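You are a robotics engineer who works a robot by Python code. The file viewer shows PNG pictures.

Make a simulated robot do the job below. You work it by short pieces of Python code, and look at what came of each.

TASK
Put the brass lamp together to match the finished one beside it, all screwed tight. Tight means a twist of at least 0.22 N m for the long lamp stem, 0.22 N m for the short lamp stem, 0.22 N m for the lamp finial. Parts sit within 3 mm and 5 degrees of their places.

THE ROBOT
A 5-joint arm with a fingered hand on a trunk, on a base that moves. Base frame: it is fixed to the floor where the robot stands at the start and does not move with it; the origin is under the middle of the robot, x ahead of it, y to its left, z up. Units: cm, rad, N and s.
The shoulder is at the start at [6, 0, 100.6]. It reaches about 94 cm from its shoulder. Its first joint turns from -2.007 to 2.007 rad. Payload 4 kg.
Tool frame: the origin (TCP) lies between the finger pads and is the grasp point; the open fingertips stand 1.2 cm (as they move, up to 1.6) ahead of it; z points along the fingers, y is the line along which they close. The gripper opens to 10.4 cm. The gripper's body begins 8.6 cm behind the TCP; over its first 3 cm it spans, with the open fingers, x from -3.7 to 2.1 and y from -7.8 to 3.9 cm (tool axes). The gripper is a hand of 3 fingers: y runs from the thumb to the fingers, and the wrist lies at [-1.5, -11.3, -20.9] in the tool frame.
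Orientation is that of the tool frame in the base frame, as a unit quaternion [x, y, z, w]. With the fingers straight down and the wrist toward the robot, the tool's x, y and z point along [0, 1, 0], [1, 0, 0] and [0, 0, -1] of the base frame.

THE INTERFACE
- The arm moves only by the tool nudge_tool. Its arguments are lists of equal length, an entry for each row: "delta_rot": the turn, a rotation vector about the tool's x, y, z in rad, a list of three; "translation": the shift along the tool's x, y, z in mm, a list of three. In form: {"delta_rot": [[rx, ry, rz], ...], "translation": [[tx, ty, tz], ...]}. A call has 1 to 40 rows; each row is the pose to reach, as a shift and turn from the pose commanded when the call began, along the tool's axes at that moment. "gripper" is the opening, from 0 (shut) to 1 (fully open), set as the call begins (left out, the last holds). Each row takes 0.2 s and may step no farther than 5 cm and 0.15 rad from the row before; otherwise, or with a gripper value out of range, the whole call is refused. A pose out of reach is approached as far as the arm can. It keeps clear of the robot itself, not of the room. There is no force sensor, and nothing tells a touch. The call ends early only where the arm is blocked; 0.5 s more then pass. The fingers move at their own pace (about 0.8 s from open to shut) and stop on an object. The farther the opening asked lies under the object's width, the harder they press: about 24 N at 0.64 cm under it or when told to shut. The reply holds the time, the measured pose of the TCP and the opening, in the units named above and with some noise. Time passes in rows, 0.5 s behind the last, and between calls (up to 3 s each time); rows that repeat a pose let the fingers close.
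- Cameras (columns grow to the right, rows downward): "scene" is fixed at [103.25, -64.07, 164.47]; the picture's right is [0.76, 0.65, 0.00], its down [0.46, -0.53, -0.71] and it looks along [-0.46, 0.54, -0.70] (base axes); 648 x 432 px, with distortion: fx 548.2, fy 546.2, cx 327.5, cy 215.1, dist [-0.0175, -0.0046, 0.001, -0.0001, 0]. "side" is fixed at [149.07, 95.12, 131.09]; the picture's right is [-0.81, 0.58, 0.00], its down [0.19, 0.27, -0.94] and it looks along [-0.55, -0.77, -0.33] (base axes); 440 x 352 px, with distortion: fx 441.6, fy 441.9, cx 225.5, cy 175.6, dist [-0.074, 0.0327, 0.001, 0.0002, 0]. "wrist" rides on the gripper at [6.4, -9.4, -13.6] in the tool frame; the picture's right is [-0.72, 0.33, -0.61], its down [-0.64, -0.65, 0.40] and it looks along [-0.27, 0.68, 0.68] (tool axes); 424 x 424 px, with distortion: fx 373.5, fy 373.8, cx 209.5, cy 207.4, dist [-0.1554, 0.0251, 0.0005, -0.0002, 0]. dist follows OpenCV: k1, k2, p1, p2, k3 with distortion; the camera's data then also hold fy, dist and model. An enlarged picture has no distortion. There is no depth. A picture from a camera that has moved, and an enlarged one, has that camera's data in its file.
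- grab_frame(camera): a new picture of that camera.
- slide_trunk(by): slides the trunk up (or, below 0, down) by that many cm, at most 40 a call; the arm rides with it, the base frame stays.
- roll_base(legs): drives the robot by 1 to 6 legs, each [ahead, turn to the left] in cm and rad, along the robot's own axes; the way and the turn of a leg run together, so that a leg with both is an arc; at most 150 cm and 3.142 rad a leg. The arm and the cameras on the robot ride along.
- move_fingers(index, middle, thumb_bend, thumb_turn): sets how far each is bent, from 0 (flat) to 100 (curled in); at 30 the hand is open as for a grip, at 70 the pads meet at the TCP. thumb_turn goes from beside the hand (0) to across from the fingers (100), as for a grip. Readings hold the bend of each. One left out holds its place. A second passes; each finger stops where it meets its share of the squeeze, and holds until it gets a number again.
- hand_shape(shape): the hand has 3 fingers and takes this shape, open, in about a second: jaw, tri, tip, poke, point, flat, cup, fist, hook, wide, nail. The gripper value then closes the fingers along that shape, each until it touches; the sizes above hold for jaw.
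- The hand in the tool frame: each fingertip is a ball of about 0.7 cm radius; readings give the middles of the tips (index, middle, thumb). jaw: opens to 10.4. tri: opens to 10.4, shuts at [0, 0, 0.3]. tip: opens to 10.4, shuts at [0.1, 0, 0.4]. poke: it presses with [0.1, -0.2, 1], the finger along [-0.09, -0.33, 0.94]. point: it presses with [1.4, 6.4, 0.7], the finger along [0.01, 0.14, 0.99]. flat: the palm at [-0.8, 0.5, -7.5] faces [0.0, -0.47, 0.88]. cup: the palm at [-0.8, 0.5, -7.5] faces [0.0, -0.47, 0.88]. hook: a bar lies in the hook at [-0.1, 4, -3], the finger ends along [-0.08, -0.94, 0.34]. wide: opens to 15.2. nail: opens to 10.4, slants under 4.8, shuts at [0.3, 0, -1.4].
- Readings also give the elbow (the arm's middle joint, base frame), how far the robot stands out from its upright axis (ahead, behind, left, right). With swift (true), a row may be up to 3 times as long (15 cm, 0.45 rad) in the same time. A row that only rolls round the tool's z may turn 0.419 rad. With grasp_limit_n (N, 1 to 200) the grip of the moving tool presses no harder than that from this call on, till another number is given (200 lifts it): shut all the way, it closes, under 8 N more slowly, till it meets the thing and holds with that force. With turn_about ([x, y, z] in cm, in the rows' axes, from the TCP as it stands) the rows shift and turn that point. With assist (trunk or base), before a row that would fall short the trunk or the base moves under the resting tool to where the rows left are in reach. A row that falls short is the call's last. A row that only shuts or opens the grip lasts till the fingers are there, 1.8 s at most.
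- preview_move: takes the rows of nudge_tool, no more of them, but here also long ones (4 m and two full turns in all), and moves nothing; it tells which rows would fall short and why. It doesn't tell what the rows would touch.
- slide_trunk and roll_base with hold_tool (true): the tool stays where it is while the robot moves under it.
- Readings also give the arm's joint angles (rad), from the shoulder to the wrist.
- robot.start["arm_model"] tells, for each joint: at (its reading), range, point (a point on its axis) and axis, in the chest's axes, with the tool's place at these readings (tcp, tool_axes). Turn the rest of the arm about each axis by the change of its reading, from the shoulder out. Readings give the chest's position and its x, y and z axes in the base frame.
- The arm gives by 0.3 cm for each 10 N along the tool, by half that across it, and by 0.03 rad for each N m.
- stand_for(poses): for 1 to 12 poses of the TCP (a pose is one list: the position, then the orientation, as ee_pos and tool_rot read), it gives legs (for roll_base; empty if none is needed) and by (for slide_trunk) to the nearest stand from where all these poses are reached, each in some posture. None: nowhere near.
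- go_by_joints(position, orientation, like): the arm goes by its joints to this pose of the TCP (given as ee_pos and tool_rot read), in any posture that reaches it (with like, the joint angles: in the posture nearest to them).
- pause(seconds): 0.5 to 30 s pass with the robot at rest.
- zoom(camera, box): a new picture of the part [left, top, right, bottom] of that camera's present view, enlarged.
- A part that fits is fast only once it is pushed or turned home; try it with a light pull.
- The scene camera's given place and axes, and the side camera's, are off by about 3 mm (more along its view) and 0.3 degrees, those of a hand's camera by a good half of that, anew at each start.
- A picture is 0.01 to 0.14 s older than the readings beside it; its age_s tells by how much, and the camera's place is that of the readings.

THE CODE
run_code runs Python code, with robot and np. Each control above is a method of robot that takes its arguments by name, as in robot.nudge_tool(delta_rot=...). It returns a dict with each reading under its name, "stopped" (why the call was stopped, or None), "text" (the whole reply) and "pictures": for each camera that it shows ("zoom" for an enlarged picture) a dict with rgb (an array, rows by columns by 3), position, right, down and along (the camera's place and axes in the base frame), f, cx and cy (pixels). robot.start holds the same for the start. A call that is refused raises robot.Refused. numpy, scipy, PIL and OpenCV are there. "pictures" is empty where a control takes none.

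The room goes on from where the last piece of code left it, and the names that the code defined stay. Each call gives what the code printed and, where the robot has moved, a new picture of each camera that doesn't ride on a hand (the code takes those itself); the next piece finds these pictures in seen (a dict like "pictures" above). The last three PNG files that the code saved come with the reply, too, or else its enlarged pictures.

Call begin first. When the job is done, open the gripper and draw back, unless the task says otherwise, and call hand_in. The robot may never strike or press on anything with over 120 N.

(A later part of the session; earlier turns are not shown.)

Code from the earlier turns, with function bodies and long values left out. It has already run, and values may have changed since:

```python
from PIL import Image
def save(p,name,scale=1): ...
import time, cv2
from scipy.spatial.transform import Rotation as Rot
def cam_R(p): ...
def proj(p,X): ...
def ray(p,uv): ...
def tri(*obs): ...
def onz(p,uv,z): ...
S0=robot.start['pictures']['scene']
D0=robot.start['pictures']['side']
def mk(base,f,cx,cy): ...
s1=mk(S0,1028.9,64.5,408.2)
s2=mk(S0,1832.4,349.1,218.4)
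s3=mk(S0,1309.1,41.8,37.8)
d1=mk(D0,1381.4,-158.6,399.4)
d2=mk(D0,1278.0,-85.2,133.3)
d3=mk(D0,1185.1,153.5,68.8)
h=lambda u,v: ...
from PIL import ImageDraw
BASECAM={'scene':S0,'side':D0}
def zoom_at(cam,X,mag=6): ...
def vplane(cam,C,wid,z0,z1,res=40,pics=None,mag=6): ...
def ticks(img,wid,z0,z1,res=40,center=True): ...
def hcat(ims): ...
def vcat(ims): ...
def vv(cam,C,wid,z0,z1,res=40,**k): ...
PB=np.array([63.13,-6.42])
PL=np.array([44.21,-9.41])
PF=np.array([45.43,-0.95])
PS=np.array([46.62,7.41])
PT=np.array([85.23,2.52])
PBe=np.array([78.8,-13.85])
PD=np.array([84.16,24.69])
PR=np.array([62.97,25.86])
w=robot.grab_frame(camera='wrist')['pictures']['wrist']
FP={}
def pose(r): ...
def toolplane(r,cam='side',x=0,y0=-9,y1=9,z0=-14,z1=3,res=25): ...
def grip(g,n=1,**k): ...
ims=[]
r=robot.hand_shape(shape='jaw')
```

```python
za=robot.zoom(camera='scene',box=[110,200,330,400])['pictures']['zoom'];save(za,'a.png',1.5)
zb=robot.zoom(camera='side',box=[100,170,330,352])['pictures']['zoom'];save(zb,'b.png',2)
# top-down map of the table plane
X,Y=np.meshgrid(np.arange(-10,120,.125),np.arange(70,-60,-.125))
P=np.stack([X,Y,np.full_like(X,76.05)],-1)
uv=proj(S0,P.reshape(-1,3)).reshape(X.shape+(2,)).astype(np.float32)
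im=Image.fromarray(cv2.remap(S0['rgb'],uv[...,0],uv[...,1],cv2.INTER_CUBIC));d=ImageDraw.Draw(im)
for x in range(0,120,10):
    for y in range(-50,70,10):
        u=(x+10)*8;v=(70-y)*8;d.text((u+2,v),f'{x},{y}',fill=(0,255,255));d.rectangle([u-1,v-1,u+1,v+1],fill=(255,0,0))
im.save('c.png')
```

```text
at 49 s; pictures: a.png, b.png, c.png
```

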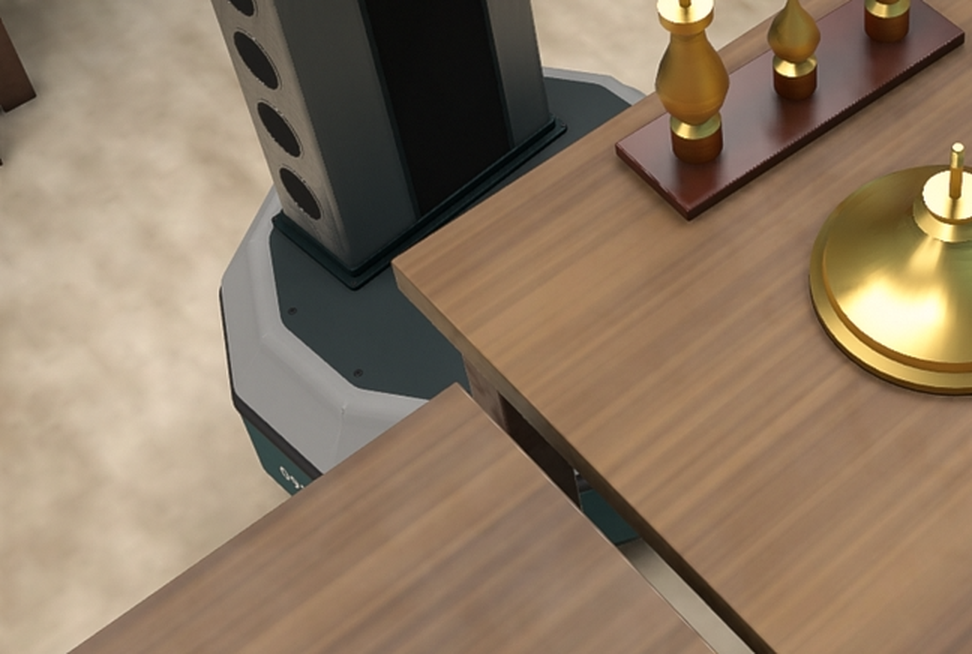

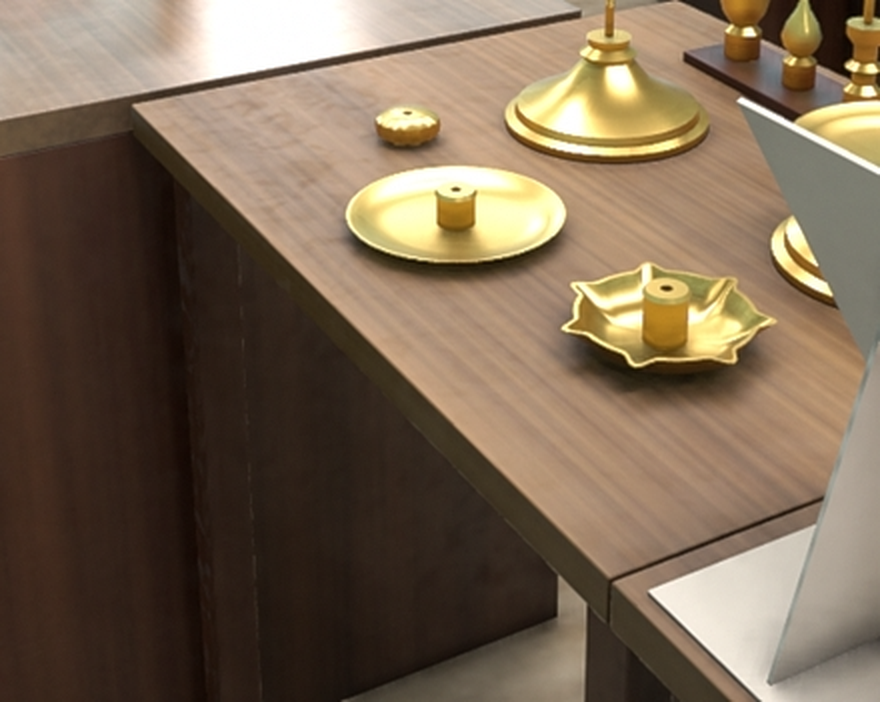

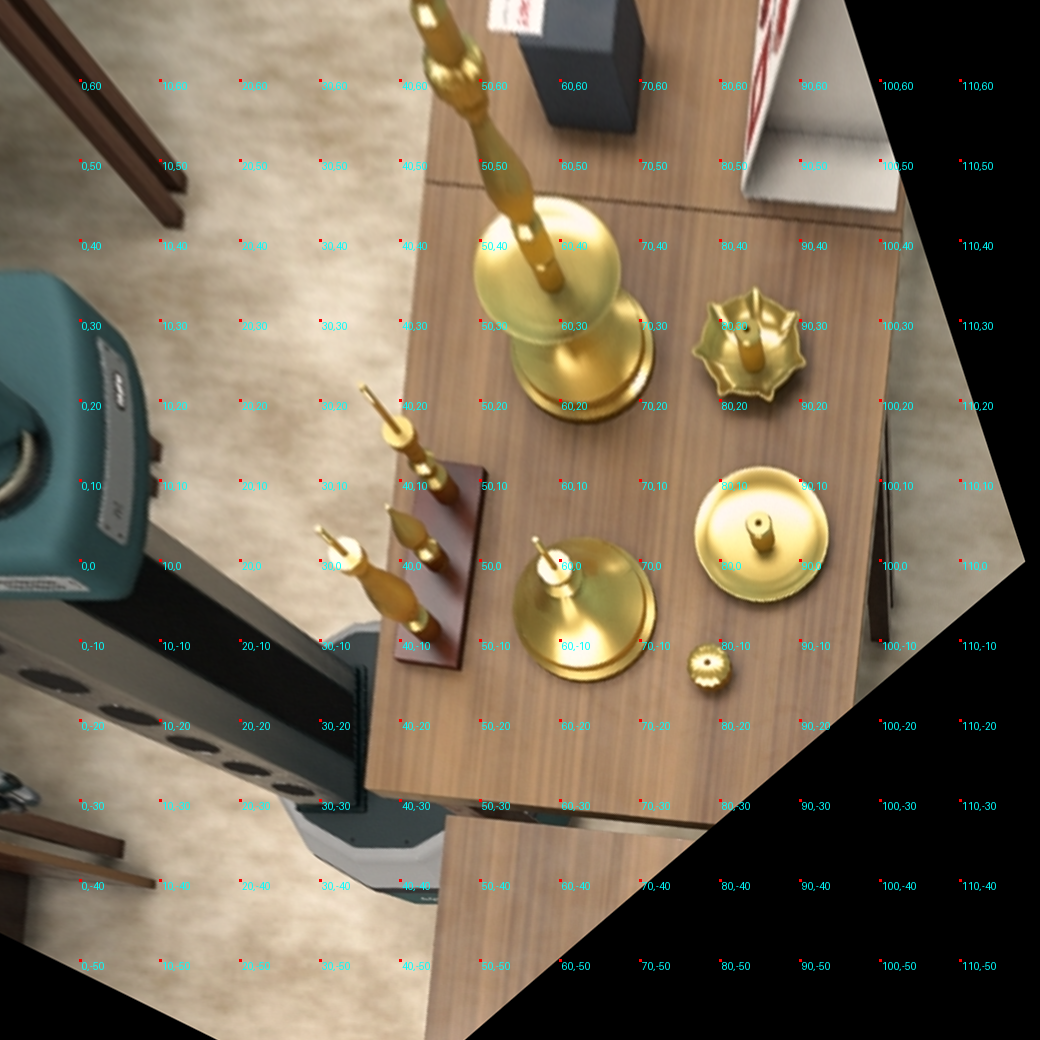

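```python
AM=robot.start['arm_model']
TA=np.array(AM['tool_axes']).T
A_T=TA.T@np.array(AM['axis'][6]);A_T/=np.linalg.norm(A_T);print('roll axis in tool',A_T)
W_T=TA.T@(np.array(AM['point'][5])-np.array(AM['tcp']));print('wrist in tool',W_T)
PHI0=float(np.arctan2(A_T[1],A_T[2]));print(PHI0)
A_T=np.array([0,np.sin(PHI0),np.cos(PHI0)]);B_T=np.array([0,np.cos(PHI0),-np.sin(PHI0)]);X_T=np.array([1.,0,0])
HT=np.array([X_T,B_T,A_T]).T   # hand frame axes in tool frame
ST={}
def upd(r):
    ST['r']=r;return r
def shoulder():
    r=ST['r'];c=np.array(r['chest position']);hd=r['robot x, y, heading'][2]
    return c+6*np.array([np.cos(hd),np.sin(hd),0])
def Rof(psi,phi,th):
    a=np.array([np.cos(psi)*np.sin(phi),np.sin(psi)*np.sin(phi),-np.cos(phi)]);n=np.array([-np.sin(psi),np.cos(psi),0]);b=np.cross(a,n)
    x=np.cos(th)*n+np.sin(th)*b;bb=-np.sin(th)*n+np.cos(th)*b
    return np.array([x,bb,a]).T@HT.T
def mpose(G,phi=None,th=0,g=(0,0,0),S=None,absroll=False):
    """tool pose with tool point g at world G, roll-axis tilt phi, roll th; on the 5-dof manifold"""
    if phi is None: phi=PHI0
    if S is None: S=shoulder()
    G=np.array(G,float);g=np.array(g,float);psi=np.arctan2(G[1]-S[1],G[0]-S[0])
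    for i in range(30):
        R=Rof(psi,phi,th);p=G-R@g;w=p+R@W_T;psi=np.arctan2(w[1]-S[1],w[0]-S[0])
    return p,R
def decomp(R,p):
    S=shoulder();w=p+R@W_T;psi=np.arctan2(w[1]-S[1],w[0]-S[0]);a=R@A_T
    e=np.array([np.cos(psi),np.sin(psi),0]);n=np.array([-np.sin(psi),np.cos(psi),0])
    phi=np.arctan2(a@e,-a[2]);b=np.cross(a,n);x=R[:,0];th=np.arctan2(x@b,x@n)
    return psi,phi,th,float(a@n)
def sync(r=None):
    if r is None: r=robot.pause(seconds=0.5)
    upd(r);ST['p'],ST['R']=pose(r);return r
def rows(poses):
    p0,R0=ST['p'],ST['R']
    return dict(delta_rot=[Rot.from_matrix(R0.T@R).as_rotvec().tolist() for p,R in poses],translation=[(10*R0.T@(p-p0)).tolist() for p,R in poses])
def send(poses,**k):
    r=None
    for i in range(0,len(poses),40):
        ch=poses[i:i+40]
        r=upd(robot.nudge_tool(**rows(ch),**k));ST['p'],ST['R']=ch[-1]
        if r['stopped'] or 'short' in r['text'] or 'reach' in r['text']:
            print('!!',r['stopped'],r['text']);ST['p'],ST['R']=pose(r);ST['fail']=True;raise RuntimeError('move stopped')
    return r
def path(G,phi=None,th=0,g=(0,0,0),step=2.5,rstep=0.1):
    if phi is None: phi=PHI0
    g=np.array(g,float);G=np.array(G,float);G0=ST['p']+ST['R']@g;_,ph0,th0,_=decomp(ST['R'],ST['p'])
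    n=max(1,int(np.ceil(max(np.linalg.norm(G-G0)/step,(abs(phi-ph0)+abs(th-th0))/rstep))))
    while True:
        ps=[mpose(G0+(G-G0)*s,ph0+(phi-ph0)*s,th0+(th-th0)*s,g) for s in np.arange(1,n+1)/n]
        al=[(ST['p'],ST['R'])]+ps
        if max(Rot.from_matrix(a[1].T@b[1]).magnitude() for a,b in zip(al,al[1:]))<0.14 and max(np.linalg.norm(a[0]-b[0]) for a,b in zip(al,al[1:]))<4.5: return ps
        n+=1
        if n>400: raise RuntimeError('path')
def go(G,phi=None,th=0,g=(0,0,0),step=2.5,rstep=0.1,**k):
    return send(path(G,phi,th,g,step,rstep),**k)
def show(r=None):
    r=r or ST['r'];p,R=pose(r)
    print('t',r['t'],'ee',p,'err',p-ST['p'],'roterr',Rot.from_matrix(R@ST['R'].T).as_rotvec(),'toolz',R[:,2],'open',r['opening'],'tips',r['fingertips'],'q',r['joint angles'],'chest',r['chest position'])
r=sync();print(decomp(ST['R'],ST['p']));print(mpose(ST['p']),ST['R'])
ps=path([36,-14,108]);print(len(ps));print(robot.preview_move(**rows(ps)))
```

```text
roll axis in tool [-0.     0.602  0.799]
wrist in tool [ -1.515 -11.347 -20.922]
0.6457332882993454
(np.float64(-1.179377977786265), np.float64(0.6472660232151262), np.float64(0.016756784741163582), -0.002811558270092292)
(array([ 21.99, -35.06, 101.87]), array([[ 0.924,  0.381,  0.   ],
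       [ 0.381, -0.924, -0.   ],
       [ 0.   , -0.   , -1.   ]])) [[ 0.93   0.368  0.008]
 [ 0.368 -0.93   0.001]
 [ 0.008  0.001 -1.   ]]
11
{'stopped': None, 'text': 'would fall short: row 1, 2, 3, 4, 5, 6, 7, 8, 9, 10, 11 (row 1: joint 2 at its end (1 is at the shoulder); short by 2.1 cm and 0.052 rad; the last pose is in reach with the trunk moved by -30.0 cm; with assist the robot looks for a place from which the rows are in reach)\nfingertips at the last pose, as now bent (base frame): [[41.3, -16.1, 107.8], [40.7, -17.7, 107.7], [30.8, -11.3, 107.9]]', 'would fall short': 'row 1, 2, 3, 4, 5, 6, 7, 8, 9, 10, 11 (row 1: joint 2 at its end (1 is at the shoulder); short by 2.1 cm and 0.052 rad; the last pose is in reach with the trunk moved by -30.0 cm; with assist the robot looks for a place from which the rows are in reach)', 'fingertips at the last pose, as now bent (base frame)': [[41.3, -16.1, 107.8], [40.7, -17.7, 107.7], [30.8, -11.3, 107.9]], 'pictures': {}}
at 52 s; pictures: scene, side
```

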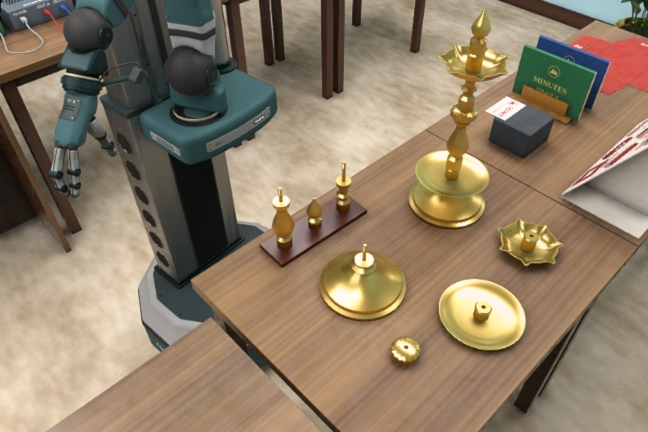

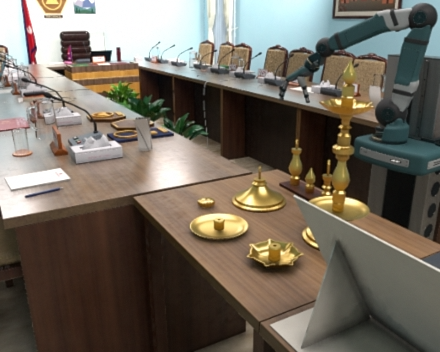

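```python
L1,L2=34.14,35.66
def ik(p,R,S=None):
    if S is None:S=shoulder()
    w=p+R@W_T;d=w-S;psi=np.arctan2(d[1],d[0]);rr=np.hypot(d[0],d[1]);D=np.hypot(rr,d[2])
    if D>L1+L2: return None
    al=np.arctan2(rr,d[2]);b1=np.arccos((L1**2+D*D-L2**2)/(2*L1*D));b2=np.arccos((L2**2+D*D-L1**2)/(2*L2*D))
    q1=al-b1-0.110;q3=al+b2+0.105-q1
    a=R@A_T;e=np.array([np.cos(psi),np.sin(psi),0]);phi=np.arctan2(a@e,-a[2]);q5=np.pi-phi-q1-q3
    el=S+L1*(np.sin(al-b1)*e+np.cos(al-b1)*np.array([0,0,1]))
    return dict(psi=round(psi,3),q1=round(q1,3),q3=round(q3,3),q5=round(q5,3),D=round(D,1),ok=(-.314<q1<2.7 and .035<q3<2.565 and abs(q5)<2.007),el=el,w=w)
def f(d): return None if d is None else {k:(float(v) if np.isscalar(v) and k!='ok' else v) for k,v in d.items() if k not in('el','w')}
print(f(ik(ST['p'],ST['R'])))
for S in [np.array([13,-13,100.6]),np.array([13,-13,112.]),np.array([6,0,112.])]:
    print(S)
    for nm,G,phi in [('tray',[*PT,78.2],None),('bead',[*PBe,77.4],None),('dish',[*PD,79.3],None),('long',[*PL,89.9],None),('longup',[*PL,104],None),('short',[*PS,85.5],None),('fin',[*PF,82],None),('B90',[*PB,90],None),('B105',[*PB,105],None),('B123',[*PB,123],None),('B100v',[*PB,98],0),('B120v',[*PB,119],0)]:
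        print('  ',nm,f(ik(*mpose(G,phi,S=S),S=S)))
```

```text
{'psi': -1.179, 'q1': -0.308, 'q3': 2.305, 'q5': 0.497, 'D': 35.0, 'ok': np.True_}
[ 13.  -13.  100.6]
   tray {'psi': 0.191, 'q1': 1.013, 'q3': 1.136, 'q5': 0.347, 'D': 62.5, 'ok': np.True_}
   bead {'psi': -0.036, 'q1': 0.81, 'q3': 1.566, 'q5': 0.12, 'D': 54.5, 'ok': np.True_}
   dish {'psi': 0.468, 'q1': 1.328, 'q3': 0.485, 'q5': 0.683, 'D': 69.2, 'ok': np.True_}
   long {'psi': 0.066, 'q1': -0.319, 'q3': 2.702, 'q5': 0.113, 'D': 22.5, 'ok': np.False_}
   longup {'psi': 0.066, 'q1': -0.567, 'q3': 2.421, 'q5': 0.642, 'D': 31.5, 'ok': np.False_}
   short {'psi': 0.507, 'q1': 0.057, 'q3': 2.515, 'q5': -0.076, 'D': 28.6, 'ok': np.True_}
   fin {'psi': 0.312, 'q1': 0.069, 'q3': 2.676, 'q5': -0.249, 'D': 23.3, 'ok': np.False_}
   B90 {'psi': 0.101, 'q1': 0.221, 'q3': 2.118, 'q5': 0.157, 'D': 40.5, 'ok': np.True_}
   B105 {'psi': 0.101, 'q1': 0.024, 'q3': 1.893, 'q5': 0.579, 'D': 46.7, 'ok': np.True_}
   B123 {'psi': 0.101, 'q1': 0.032, 'q3': 1.374, 'q5': 1.09, 'D': 58.4, 'ok': np.True_}
   B100v {'psi': 0.101, 'q1': 0.486, 'q3': 1.396, 'q5': 1.259, 'D': 58.0, 'ok': np.True_}
   B120v {'psi': 0.101, 'q1': 0.598, 'q3': 0.613, 'q5': 1.931, 'D': 68.4, 'ok': np.True_}
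[ 13. -13. 112.]
   tray {'psi': 0.191, 'q1': 1.238, 'q3': 1.048, 'q5': 0.21, 'D': 63.8, 'ok': np.True_}
   bead {'psi': -0.036, 'q1': 1.054, 'q3': 1.488, 'q5': -0.047, 'D': 56.1, 'ok': np.True_}
   dish None
   long {'psi': 0.066, 'q1': 0.167, 'q3': 2.775, 'q5': -0.446, 'D': 20.1, 'ok': np.False_}
   longup {'psi': 0.066, 'q1': -0.395, 'q3': 2.661, 'q5': 0.23, 'D': 23.8, 'ok': np.False_}
   short {'psi': 0.507, 'q1': 0.458, 'q3': 2.516, 'q5': -0.479, 'D': 28.5, 'ok': np.True_}
   fin {'psi': 0.312, 'q1': 0.57, 'q3': 2.627, 'q5': -0.702, 'D': 24.9, 'ok': np.False_}
   B90 {'psi': 0.101, 'q1': 0.481, 'q3': 2.164, 'q5': -0.15, 'D': 39.2, 'ok': np.True_}
   B105 {'psi': 0.101, 'q1': 0.157, 'q3': 2.081, 'q5': 0.258, 'D': 41.6, 'ok': np.True_}
   B123 {'psi': 0.101, 'q1': -0.005, 'q3': 1.737, 'q5': 0.763, 'D': 50.5, 'ok': np.True_}
   B100v {'psi': 0.101, 'q1': 0.603, 'q3': 1.547, 'q5': 0.992, 'D': 54.9, 'ok': np.True_}
   B120v {'psi': 0.101, 'q1': 0.461, 'q3': 1.164, 'q5': 1.517, 'D': 62.1, 'ok': np.True_}
[  6.   0. 112.]
   tray {'psi': 0.013, 'q1': 1.505, 'q3': 0.495, 'q5': 0.496, 'D': 69.1, 'ok': np.True_}
   bead {'psi': -0.208, 'q1': 1.263, 'q3': 1.021, 'q5': 0.212, 'D': 64.2, 'ok': np.True_}
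   dish None
   long {'psi': -0.28, 'q1': 0.295, 'q3': 2.532, 'q5': -0.331, 'D': 28.0, 'ok': np.True_}
   longup {'psi': -0.28, 'q1': -0.13, 'q3': 2.443, 'q5': 0.183, 'D': 30.8, 'ok': np.True_}
   short {'psi': 0.144, 'q1': 0.48, 'q3': 2.455, 'q5': -0.439, 'D': 30.4, 'ok': np.True_}
   fin {'psi': -0.063, 'q1': 0.592, 'q3': 2.485, 'q5': -0.581, 'D': 29.5, 'ok': np.True_}
   B90 {'psi': -0.138, 'q1': 0.61, 'q3': 1.913, 'q5': -0.028, 'D': 46.1, 'ok': np.True_}
   B105 {'psi': -0.138, 'q1': 0.336, 'q3': 1.833, 'q5': 0.327, 'D': 48.2, 'ok': np.True_}
   B123 {'psi': -0.138, 'q1': 0.202, 'q3': 1.49, 'q5': 0.804, 'D': 56.1, 'ok': np.True_}
   B100v {'psi': -0.138, 'q1': 0.809, 'q3': 1.186, 'q5': 1.147, 'D': 61.7, 'ok': np.True_}
   B120v {'psi': -0.138, 'q1': 0.778, 'q3': 0.642, 'q5': 1.721, 'D': 68.2, 'ok': np.True_}
at 52 s; pictures: none, as the robot has not moved
```

```python
def check(ps):
    for i,(p,R) in enumerate(ps):
        k=ik(p,R)
        if k is None or not k['ok']: raise RuntimeError(f'unreachable row {i} {p} {f(k)}')
def go(G,phi=None,th=0,g=(0,0,0),step=2.5,rstep=0.1,**k):
    ps=path(G,phi,th,g,step,rstep);check(ps);return send(ps,**k)
robot.hand_shape(shape='tri');sync()
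go([32,-38,102]);show()
go([60,-18,102]);show()
r=go([*PT,90],gripper=0.55);show()
def tipsW(r):
    p,R=pose(r);return p+np.array(r['fingertips'])@R.T
def overlay(cam,X,r=None,mag=6,scale=1.5,pts=()):
    pic=zoom_at(cam,X,mag);im=Image.fromarray(pic['rgb']);im=im.resize((int(im.width*scale),int(im.height*scale)),Image.LANCZOS);d=ImageDraw.Draw(im)
    if r is not None:
        for t in tipsW(r):
            u,v=(proj(pic,t)[0]+.5)*scale-.5;rad=0.7*pic['f']/((t-pic['position'])@pic['along'])*scale
            d.ellipse([u-rad,v-rad,u+rad,v+rad],outline=(255,0,0))
    for t in pts:
        u,v=(proj(pic,t)[0]+.5)*scale-.5;d.line([u-4,v,u+4,v],fill=(0,255,255));d.line([u,v-4,u,v+4],fill=(0,255,255))
    return im,pic
r=upd(robot.pause(seconds=1));show()
i1,p1=overlay('scene',[*PT,91],r,scale=2);i2,p2=overlay('side',[*PT,91],r,scale=2);i1.save('a.png');i2.save('b.png')
w=robot.grab_frame(camera='wrist')['pictures']['wrist'];save(w,'c.png',2)
```

```text
t 56.9 ee [ 32.12 -37.86 102.07] err [0.12 0.14 0.07] roterr [0.001 0.004 0.003] toolz [-0.004  0.001 -1.   ] open 9.87 tips [[0.86, 5.81, 0.31], [-0.83, 5.9, 0.43], [-0.05, -5.96, 0.24]] q [1.002, -0.08, 0.0, 2.089, 0.0, 0.49, -0.005] chest [-0.12, 0.01, 100.57]
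t 60.1 ee [ 59.87 -18.13 101.95] err [-0.13 -0.13 -0.05] roterr [-0.001  0.004 -0.005] toolz [-0.004 -0.001 -1.   ] open 9.87 tips [[0.86, 5.81, 0.31], [-0.83, 5.9, 0.43], [-0.05, -5.96, 0.24]] q [0.351, 0.229, 0.0, 1.728, 0.0, 0.545, 0.0] chest [-0.12, -0.02, 100.57]
t 63.3 ee [85.36  2.78 90.21] err [0.13 0.26 0.21] roterr [ 0.004  0.001 -0.007] toolz [-0.001  0.004 -1.   ] open 5.75 tips [[0.88, 3.52, 0.26], [-0.96, 3.59, 0.34], [-0.03, -3.67, 0.32]] q [-0.014, 1.134, 0.0, 0.557, 0.0, 0.808, 0.009] chest [-0.09, -0.03, 100.58]
t 64.3 ee [85.36  2.82 90.22] err [0.13 0.3  0.22] roterr [ 0.003  0.    -0.002] toolz [-0.     0.003 -1.   ] open 5.75 tips [[0.88, 3.52, 0.26], [-0.96, 3.59, 0.34], [-0.03, -3.67, 0.32]] q [-0.016, 1.133, 0.0, 0.56, 0.0, 0.805, 0.005] chest [-0.09, -0.01, 100.57]
at 64 s; pictures: scene, side, a.png, b.png, c.png
```

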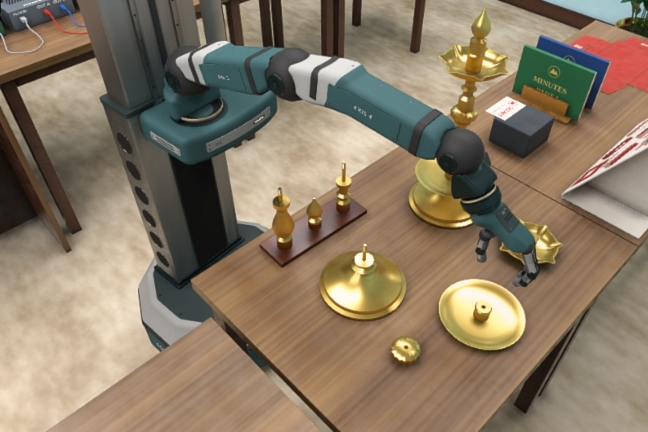

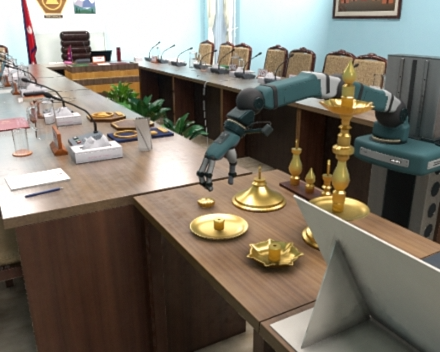

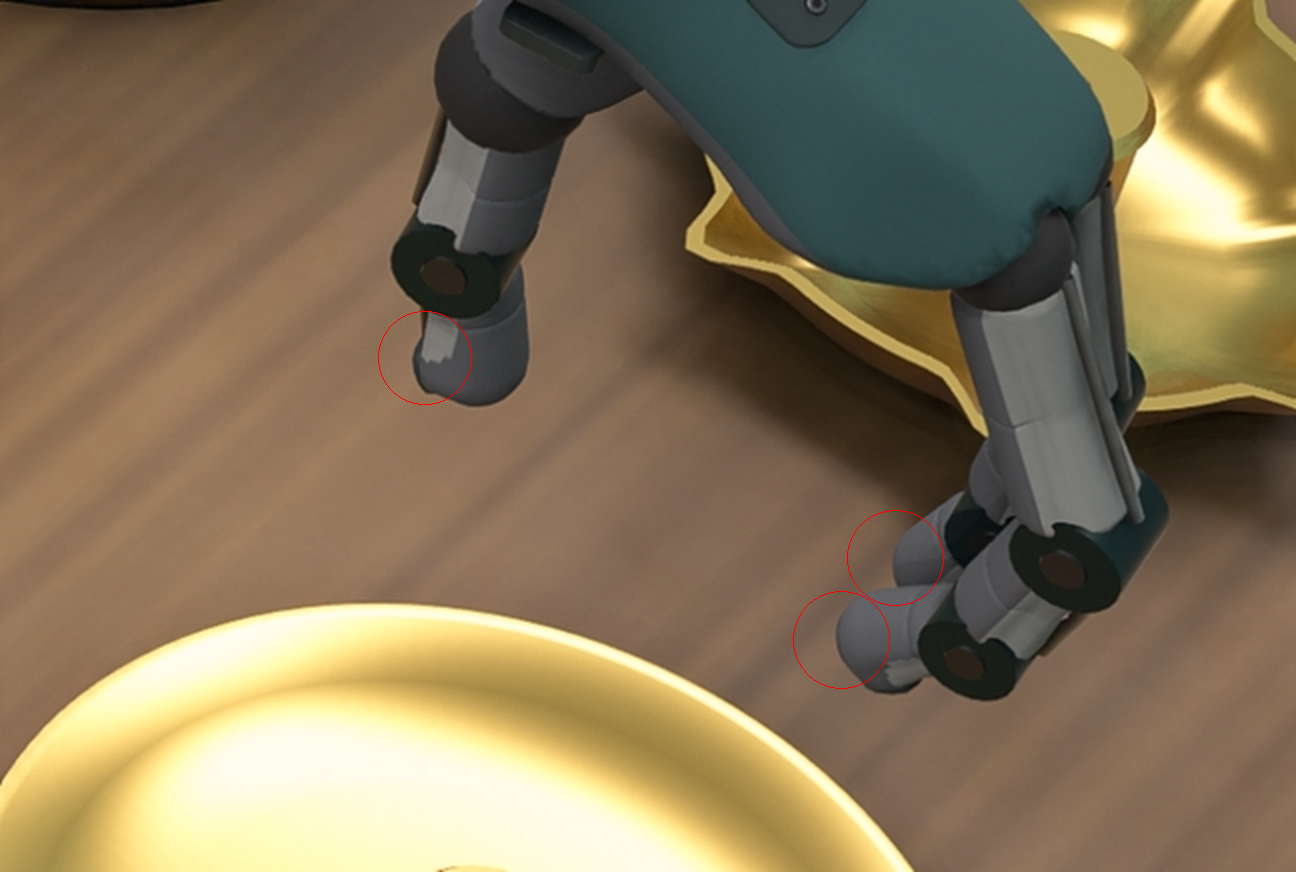

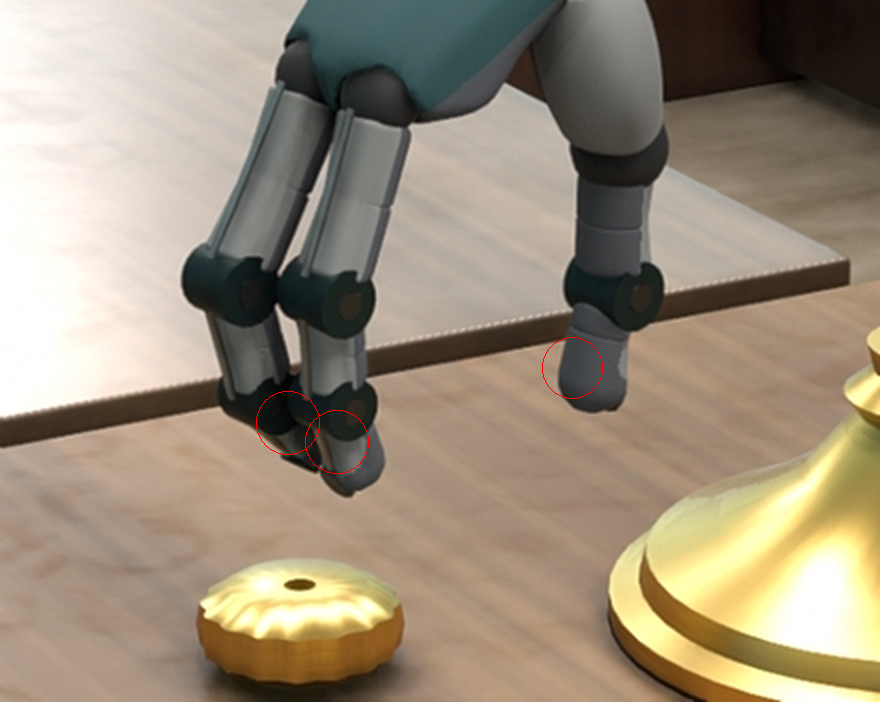

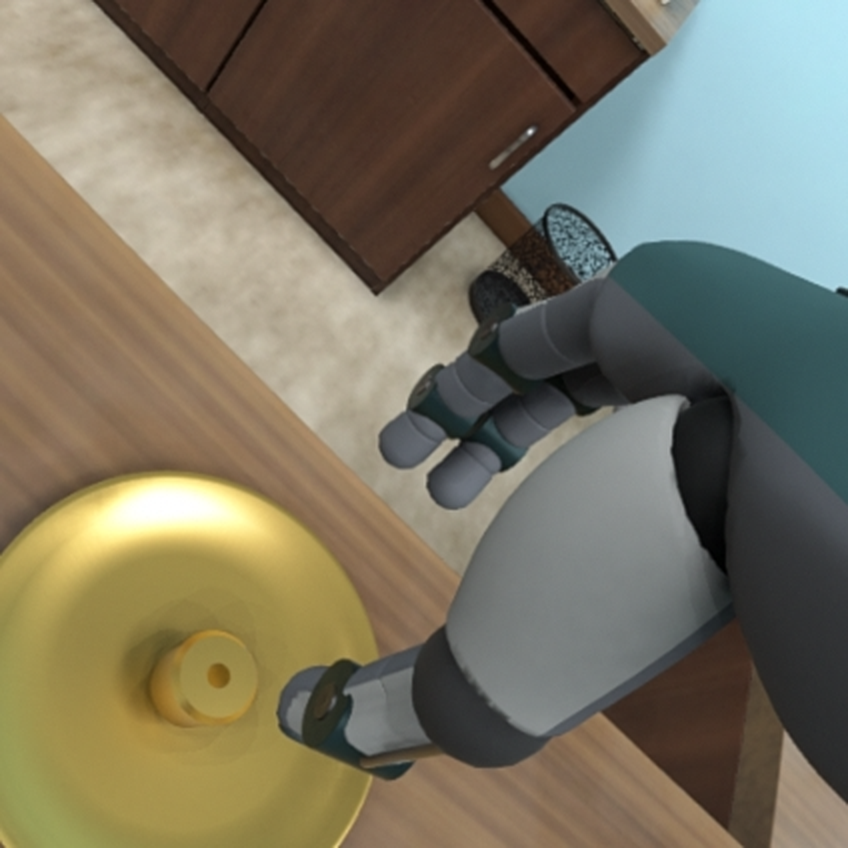

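```python
def cmd_pose():
    key='fingertips at the last pose, as now bent (base frame)'
    out=[]
    for t in [[0,0,0],[1900,0,0],[0,1900,0],[0,0,-1900]]:
        pv=robot.preview_move(delta_rot=[[0,0,0]],translation=[t]);out.append(np.mean(pv[key],0))
    M=np.array([out[1]-out[0],out[2]-out[0],out[0]-out[3]]).T/190
    U,_,Vt=np.linalg.svd(M);R=U@Vt
    return out[0]-R@np.mean(ST['r']['fingertips'],0),R
pc,Rc=cmd_pose();print(pc,ST['p'],Rot.from_matrix(Rc@ST['R'].T).as_rotvec(),decomp(Rc,pc))
for i in range(4):
    r=upd(robot.pause(seconds=0.5));print(r['ee_pos'],r['tool_rot'],r['joint angles'],r['robot x, y, heading'],r['chest axes'])
G=np.array([*PT,90.])
for d in [[0,.05,0],[0,.1,0],[0,.15,0],[0,.1,0],[0,.05,0],[0,0,0],[.05,0,0],[.1,0,0],[.05,0,0],[0,0,0],[0,0,-.05],[0,0,-.1],[0,0,0]]:
    r=go(G+d);print(d,np.array(r['ee_pos'])-G,r['tool_rot'])
```

```text
Traceback (most recent call last):
  File "code11", line 9, in <module>
    pc,Rc=cmd_pose();print(pc,ST['p'],Rot.from_matrix(Rc@ST['R'].T).as_rotvec(),decomp(Rc,pc))
          ~~~~~~~~^^
  File "code11", line 5, in cmd_pose
    pv=robot.preview_move(delta_rot=[[0,0,0]],translation=[t]);out.append(np.mean(pv[key],0))
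Refused: 1900 is not a number from -1500 to 1500
at 64 s; pictures: scene, side
```

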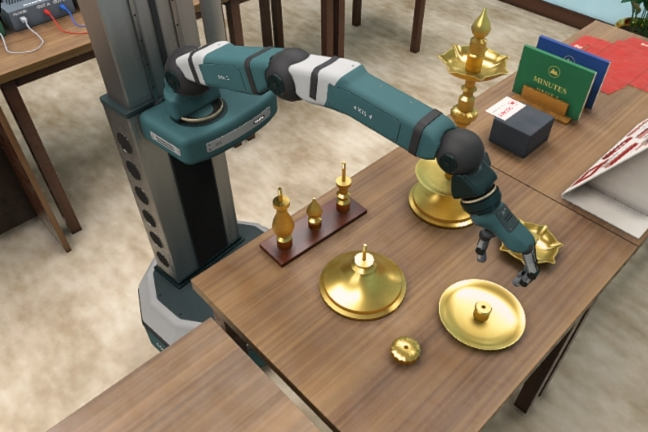

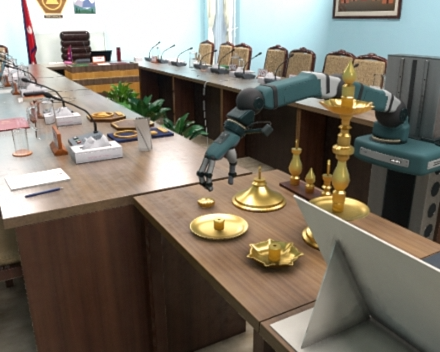

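```python
def cmd_pose():
    key='fingertips at the last pose, as now bent (base frame)'
    out=[]
    for t in [[0,0,0],[1500,0,0],[0,1500,0],[0,0,-1500]]:
        pv=robot.preview_move(delta_rot=[[0,0,0]],translation=[t]);out.append(np.mean(pv[key],0))
    M=np.array([out[1]-out[0],out[2]-out[0],out[0]-out[3]]).T/150
    U,_,Vt=np.linalg.svd(M);R=U@Vt
    return out[0]-R@np.mean(ST['r']['fingertips'],0),R
pc,Rc=cmd_pose();print(pc,ST['p'],Rot.from_matrix(Rc@ST['R'].T).as_rotvec(),decomp(Rc,pc))
for i in range(4):
    r=upd(robot.pause(seconds=0.5));print(r['ee_pos'],r['tool_rot'],r['joint angles'],r['robot x, y, heading'],r['chest axes'])
G=np.array([*PT,90.])
for d in [[0,.05,0],[0,.1,0],[0,.15,0],[0,.1,0],[0,.05,0],[0,0,0],[.05,0,0],[.1,0,0],[.05,0,0],[0,0,0],[0,0,-.05],[0,0,-.1],[0,0,0]]:
    r=go(G+d);print(d,np.array(r['ee_pos'])-G,r['tool_rot'])
```

```text
[85.22   2.588 90.04 ] [85.23  2.52 90.  ] [0.002 0.    0.   ] (np.float64(0.013275129600138708), np.float64(0.6455205912759632), np.float64(0.0009585021010176886), 0.0013681319275395396)
[85.36, 2.82, 90.22] [0.703, 0.711, 0.001, -0.001] [-0.016, 1.131, 0.0, 0.56, 0.0, 0.805, 0.005] [0.03, -0.01, -0.001] [[1.0, 0.0, -0.0001], [0.0, 1.0, -0.0001], [0.0001, 0.0001, 1.0]]
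[85.36, 2.82, 90.22] [0.703, 0.711, 0.001, -0.001] [-0.016, 1.131, 0.0, 0.56, 0.0, 0.805, 0.005] [0.03, -0.01, -0.001] [[1.0, 0.0, -0.0001], [0.0, 1.0, -0.0001], [0.0001, 0.0001, 1.0]]
[85.36, 2.82, 90.22] [0.703, 0.711, 0.001, -0.001] [-0.016, 1.131, 0.0, 0.56, 0.0, 0.805, 0.005] [0.03, -0.01, -0.001] [[1.0, 0.0, -0.0001], [0.0, 1.0, -0.0001], [0.0001, 0.0001, 1.0]]
[85.36, 2.82, 90.22] [0.703, 0.711, 0.001, -0.001] [-0.016, 1.131, 0.0, 0.56, 0.0, 0.805, 0.005] [0.03, -0.01, -0.001] [[1.0, 0.0, -0.0001], [0.0, 1.0, -0.0001], [0.0001, 0.0001, 1.0]]
[0, 0.05, 0] [0.13 0.3  0.22] [0.703, 0.711, 0.001, -0.001]
[0, 0.1, 0] [0.13 0.3  0.22] [0.703, 0.711, 0.001, -0.001]
[0, 0.15, 0] [ 0.09  0.23 -0.03] [0.703, 0.711, 0.001, -0.001]
[0, 0.1, 0] [0.04 0.22 0.1 ] [0.703, 0.711, 0.001, -0.001]
[0, 0.05, 0] [-0.03  0.18  0.19] [0.703, 0.711, 0.001, -0.001]
[0, 0, 0] [0.05 0.05 0.18] [0.703, 0.711, 0.0, 0.0]
[0.05, 0, 0] [0.1  0.18 0.01] [0.703, 0.711, 0.0, -0.002]
[0.1, 0, 0] [0.16 0.1  0.1 ] [0.703, 0.711, 0.0, 0.0]
[0.05, 0, 0] [-0.05  0.08  0.09] [0.703, 0.711, 0.0, 0.0]
[0, 0, 0] [-0.03  0.08  0.08] [0.703, 0.711, 0.0, 0.0]
[0, 0, -0.05] [-0.02  0.08  0.08] [0.703, 0.711, 0.0, 0.0]
[0, 0, -0.1] [-0.05  0.18  0.1 ] [0.703, 0.711, 0.0, 0.0]
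[0, 0, 0] [0.04 0.15 0.01] [0.703, 0.711, 0.0, 0.0]
at 72 s; pictures: scene, side
```

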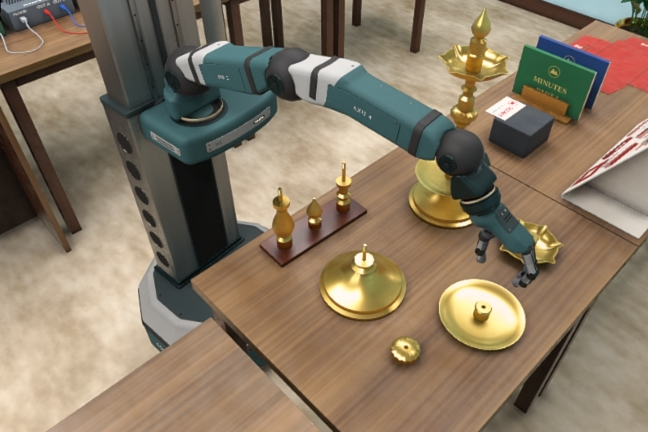

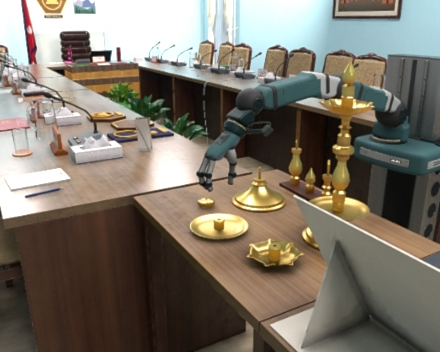

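```python
pc,Rc=cmd_pose();ST['R']=Rc;ST['p']=pc
r=go([*PT,90]);show()
CAL={'scene':np.array([0,0,0,0.0004,0.0073,0.]),'side':np.array([0,0,0,-0.002,0.0033,0.]),'wrist':np.zeros(6)}  # dpos(cam axes), rotvec(cam axes)
def camname(p):
    if p.get('cam'): return p['cam']
    for n,b in BASECAM.items():
        if np.linalg.norm(np.array(p['position'])-b['position'])<.1: return n
    return 'wrist'
def campose(p):
    R=np.array([p['right'],p['down'],p['along']],float);U,_,Vt=np.linalg.svd(R);R=U@Vt
    c=CAL[camname(p)];return np.array(p['position'],float)+c[:3]@R,Rot.from_rotvec(c[3:]).as_matrix()@R
def proj(p,X):
    o,R=campose(p);X=np.atleast_2d(np.array(X,float)); c=(X-o)@R.T
    x=c[:,0]/c[:,2]; y=c[:,1]/c[:,2]
    if p.get('dist') is not None:
        k1,k2,p1,p2,k3=p['dist']; r2=x*x+y*y; rad=1+k1*r2+k2*r2*r2+k3*r2**3
        x,y=x*rad+2*p1*x*y+p2*(r2+2*x*x), y*rad+p1*(r2+2*y*y)+2*p2*x*y
    return np.stack([p['f']*x+p['cx'],p.get('fy',p['f'])*y+p['cy']],1)
def ray(p,uv):
    o,R=campose(p)
    x=(uv[0]-p['cx'])/p['f']; y=(uv[1]-p['cy'])/p.get('fy',p['f'])
    if p.get('dist') is not None:
        x,y=cv2.undistortPointsIter(np.array([[[x,y]]],float),np.eye(3),np.array(p['dist'],float),None,None,(3,50,1e-9))[0,0]
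    d=np.array([x,y,1])@R; return o,d/np.linalg.norm(d)
# use exact scene/side axes from the zoom files
for n,z in (('scene',p1),('side',p2)):
    print(n,[np.array(BASECAM[n][k])-np.array(z[k]) for k in('right','down','along')])
OBS={'basetop':[(s2,(474,319)),(d3,h(491,88))],'longtop':[(s2,(190,129)),(d2,h(245,57))],'fintop':[(s2,(304,161)),(d2,h(327,222))],'shorttop':[(s2,(404,43)),(d2,h(431,176))],
'tray':[(s3,(415,258)),(d3,h(272,373))],'bead':[(s3,(229.5,354)),(d3,h(203,264))],'dish':[(s3,(530,87)),(d3,h(571,514))],'ref':[(s1,(362,15)),(d1,h(475,69))],'corner':[(S0,(191,280)),(d3,h(583,103))]}
for k,o in OBS.items(): print(k,tri(*o))
def wristpic(box=None):
    w=robot.grab_frame(camera='wrist')['pictures']['wrist'] if box is None else robot.zoom(camera='wrist',box=[float(b) for b in box])['pictures']['zoom']
    return w
def drawpic(pic,r=None,pts=(),scale=2,circ=()):
    im=Image.fromarray(pic['rgb']);im=im.resize((int(im.width*scale),int(im.height*scale)),Image.LANCZOS);d=ImageDraw.Draw(im)
    if r is not None:
        for t in tipsW(r):
            u,v=(proj(pic,t)[0]+.5)*scale-.5;rad=0.7*pic['f']/((t-pic['position'])@pic['along'])*scale
            d.ellipse([u-rad,v-rad,u+rad,v+rad],outline=(255,0,0))
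    for t in pts:
        u,v=(proj(pic,t)[0]+.5)*scale-.5;d.line([u-4,v,u+4,v],fill=(0,255,255));d.line([u,v-4,u,v+4],fill=(0,255,255))
    for C,rad in circ:
        a=np.linspace(0,2*np.pi,49);uv=(proj(pic,np.array(C)+rad*np.stack([np.cos(a),np.sin(a),0*a],1))+.5)*scale-.5
        for u,v in uv: d.point((u,v),fill=(0,0,255));d.point((u+1,v),fill=(0,0,255))
    return im
T=tri(*OBS['tray'])[0]
w=wristpic([50,180,290,420]);drawpic(w,r,[T],circ=[(T,.44)]).save('a.png');print(w['position'],w['f'])
```

```text
t 72.2 ee [85.25  2.4  90.02] err [ 0.02 -0.12  0.02] roterr [-0.    -0.    -0.002] toolz [ 0.  0. -1.] open 5.75 tips [[0.88, 3.52, 0.26], [-0.96, 3.59, 0.34], [-0.03, -3.67, 0.32]] q [-0.012, 1.129, 0.0, 0.567, 0.0, 0.799, 0.003] chest [-0.09, -0.02, 100.57]
scene [array([0., 0., 0.]), array([0., 0., 0.]), array([0., 0., 0.])]
side [array([0., 0., 0.]), array([0., 0., 0.]), array([0., 0., 0.])]
basetop (array([62.873, -7.246, 88.308]), [0.029, 0.029])
longtop (array([ 43.994, -10.217,  93.673]), [0.016, 0.016])
fintop (array([45.116, -1.804, 85.882]), [0.044, 0.044])
shorttop (array([46.283,  6.562, 90.908]), [0.034, 0.034])
tray (array([84.889,  1.751, 79.102]), [0.023, 0.023])
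bead (array([ 78.563, -14.59 ,  78.38 ]), [0.025, 0.025])
dish (array([83.654, 23.888, 80.087]), [0.092, 0.092])
ref (array([ 62.552,  25.04 , 123.242]), [0.048, 0.048])
corner (array([ 35.467, -29.165,  76.321]), [0.056, 0.056])
[ 75.76   8.69 103.45] 609.3
at 72 s; pictures: scene, side, a.png
```

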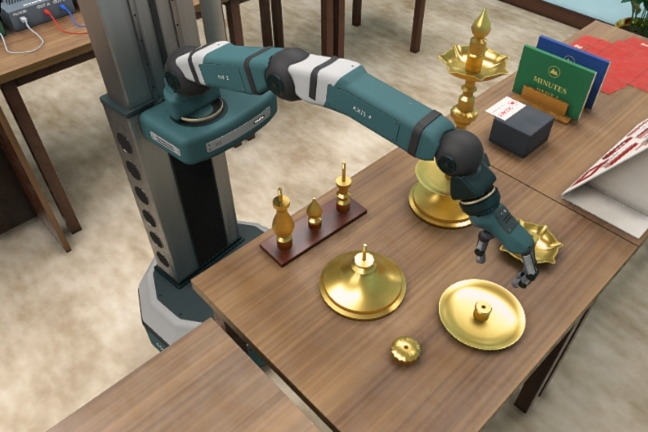

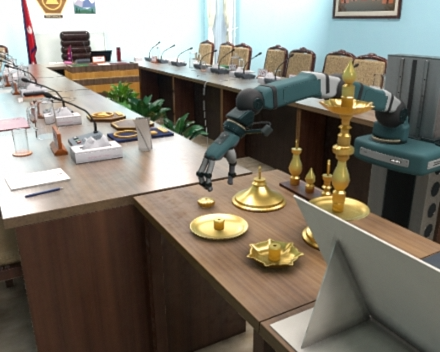

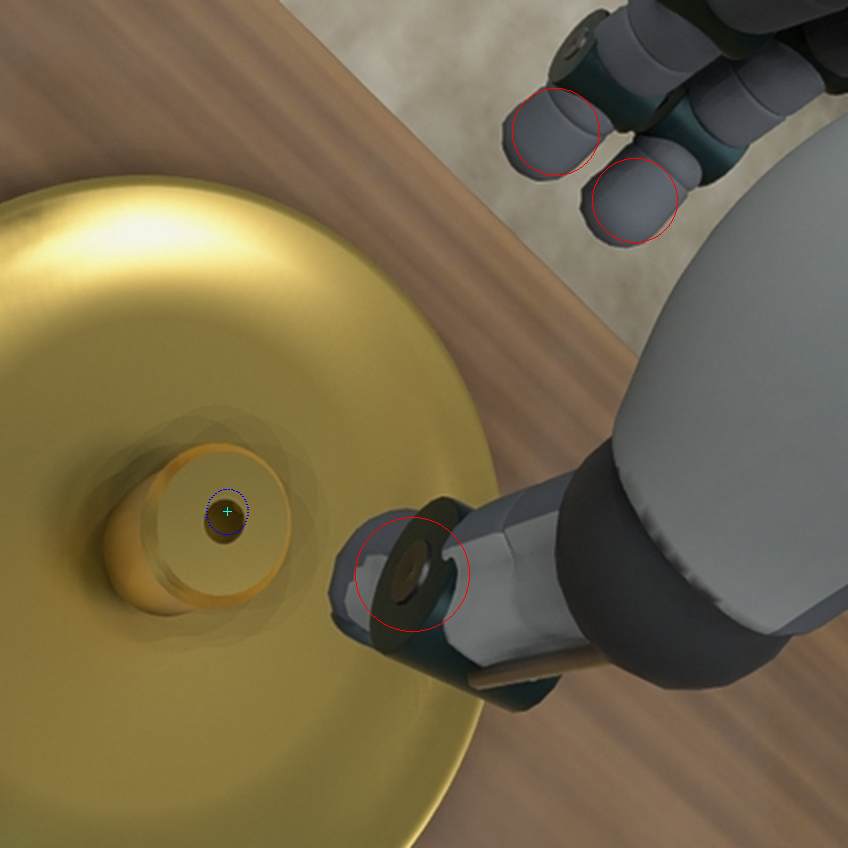

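```python
P={k:tri(*o)[0] for k,o in OBS.items()}
PB,PL,PF,PS,PT,PBe,PD,PR=[P[k][:2].copy() for k in('basetop','longtop','fintop','shorttop','tray','bead','dish','ref')]
go([*PT,82],gripper=0.48);r=go([*PT,78.35],step=1);show()
def look(X,r=None,pts=(),circ=(),mag=6,name='a.png',wrist=True,wbox=(90,170,300,380)):
    ps=zoom_at('scene',X,mag);pd=zoom_at('side',X,mag);L={'scene':ps,'side':pd}
    ims=[drawpic(ps,r,pts,1.5,circ),drawpic(pd,r,pts,1.86,circ)]
    hcat(ims).save(name)
    if wrist:
        L['wrist']=wristpic(wbox);drawpic(L['wrist'],r,pts,2,circ).save('w.png')
    return L
L=look([*PT,79],r,[P['tray']])
```

```text
t 74.9 ee [84.96  1.61 78.49] err [ 0.071 -0.141  0.14 ] roterr [-0.004  0.001  0.005] toolz [-0.001 -0.004 -1.   ] open 4.86 tips [[0.87, 3.24, 0.4], [-0.87, 3.23, 0.43], [0.1, -3.28, 0.27]] q [-0.002, 1.229, 0.0, 0.707, 0.0, 0.56, -0.005] chest [-0.1, -0.01, 100.58]
at 75 s; pictures: scene, side, a.png, w.png
```

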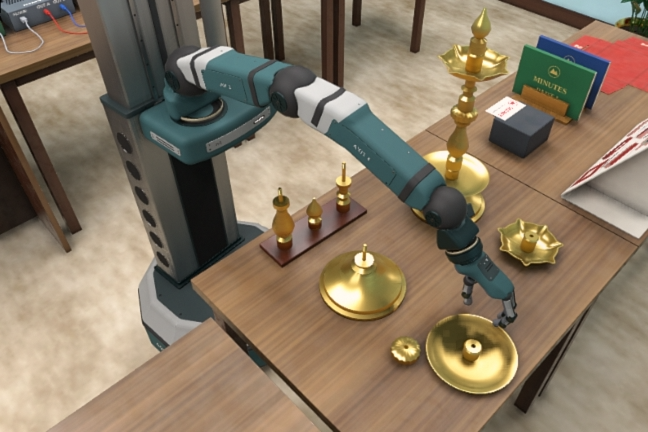

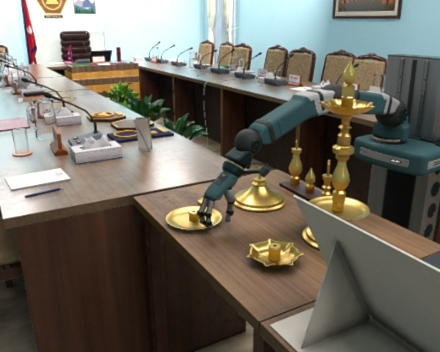

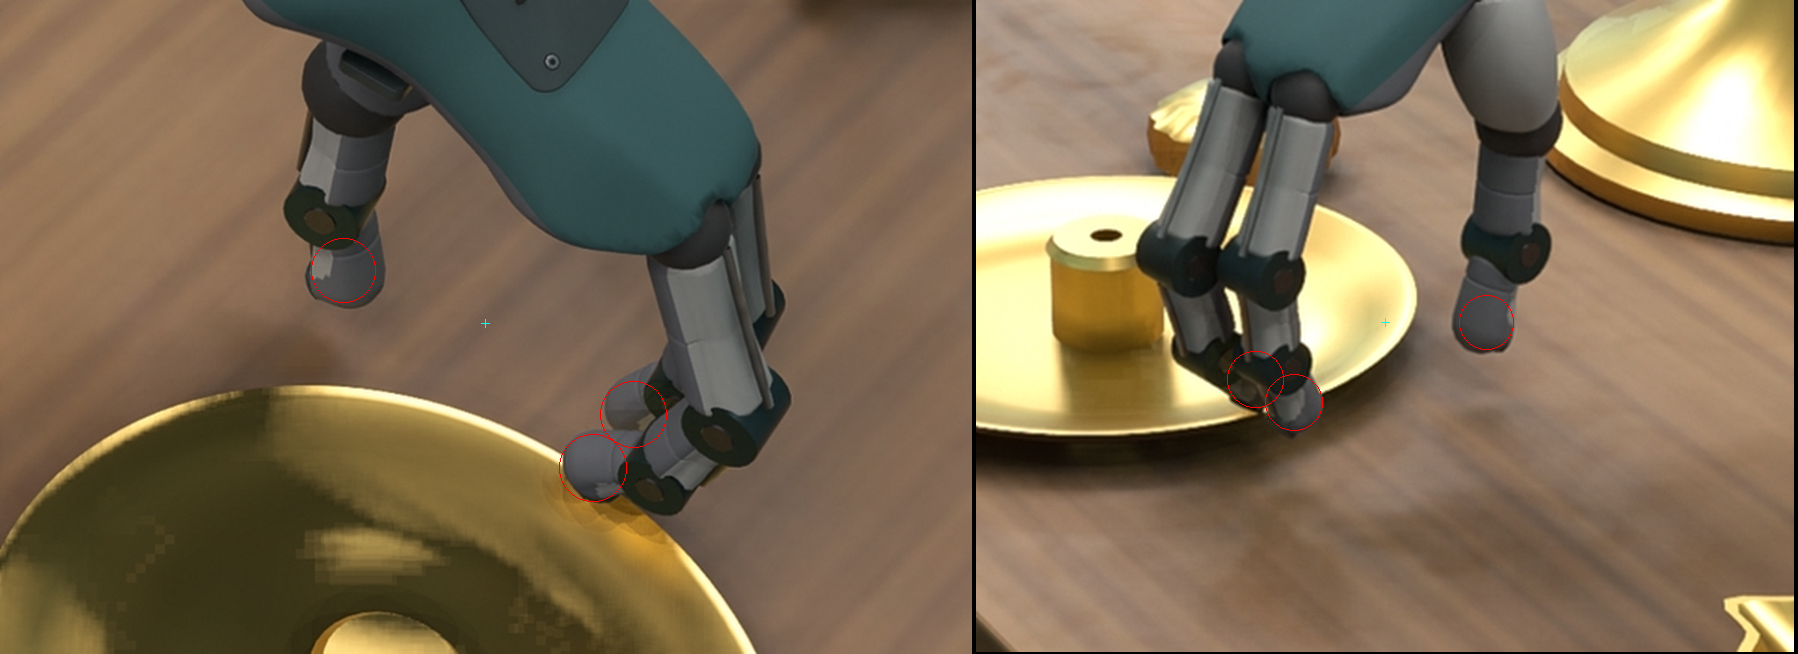

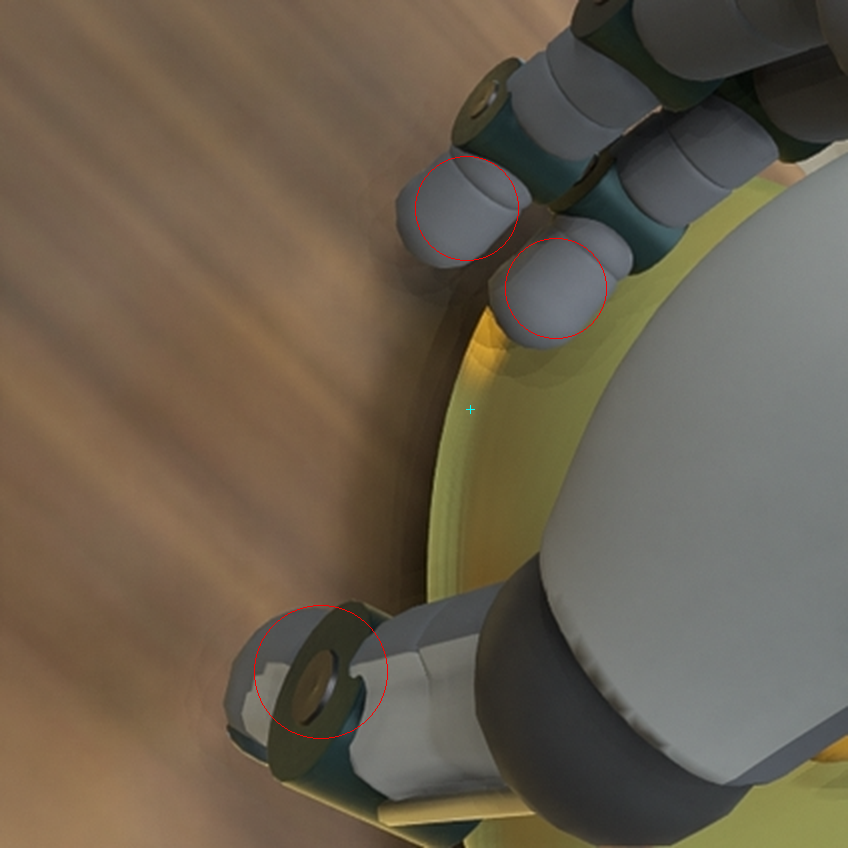

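```python
a0=zoom_at('scene',[86,-7,77],4)
r=upd(robot.pause(seconds=1));show()
a1=zoom_at('scene',[86,-7,77],4);b1=zoom_at('side',[86,-7,77],4)
hcat([drawpic(a0,scale=1.3),drawpic(a1,r,scale=1.3)]).save('a.png');drawpic(b1,r,scale=2).save('b.png')
print(r['text'])
```

```text
t 75.9 ee [84.94  1.6  78.48] err [ 0.051 -0.151  0.13 ] roterr [-0.004  0.001  0.005] toolz [-0.001 -0.004 -1.   ] open 4.96 tips [[0.87, 3.24, 0.4], [-0.84, 3.21, 0.37], [0.1, -3.28, 0.27]] q [-0.002, 1.227, 0.0, 0.71, 0.0, 0.559, -0.005] chest [-0.1, -0.01, 100.57]
t: 75.9
ee_pos: [84.94, 1.6, 78.48]
tool_rot: [0.704, 0.71, -0.002, 0.001]
opening: 4.96
shape: tri
bend: [51.0, 51.0, 50.0, 100.0]
fingertips: [[0.87, 3.24, 0.4], [-0.84, 3.21, 0.37], [0.1, -3.28, 0.27]]
joint angles: [-0.002, 1.227, 0.0, 0.71, 0.0, 0.559, -0.005]
elbow: [39.12, -0.04, 108.62]
trunk travel left (down, up): [-51.9, 47.1]
robot x, y, heading: [0.03, -0.01, -0.001]
stands out: [91.6, 28.6, 32.6, 32.6]
chest position: [-0.1, -0.01, 100.57]
chest axes: [[1.0, 0.0, 0.0], [0.0, 1.0, 0.0], [0.0, 0.0, 1.0]]
at 76 s; pictures: scene, side, a.png, b.png
```

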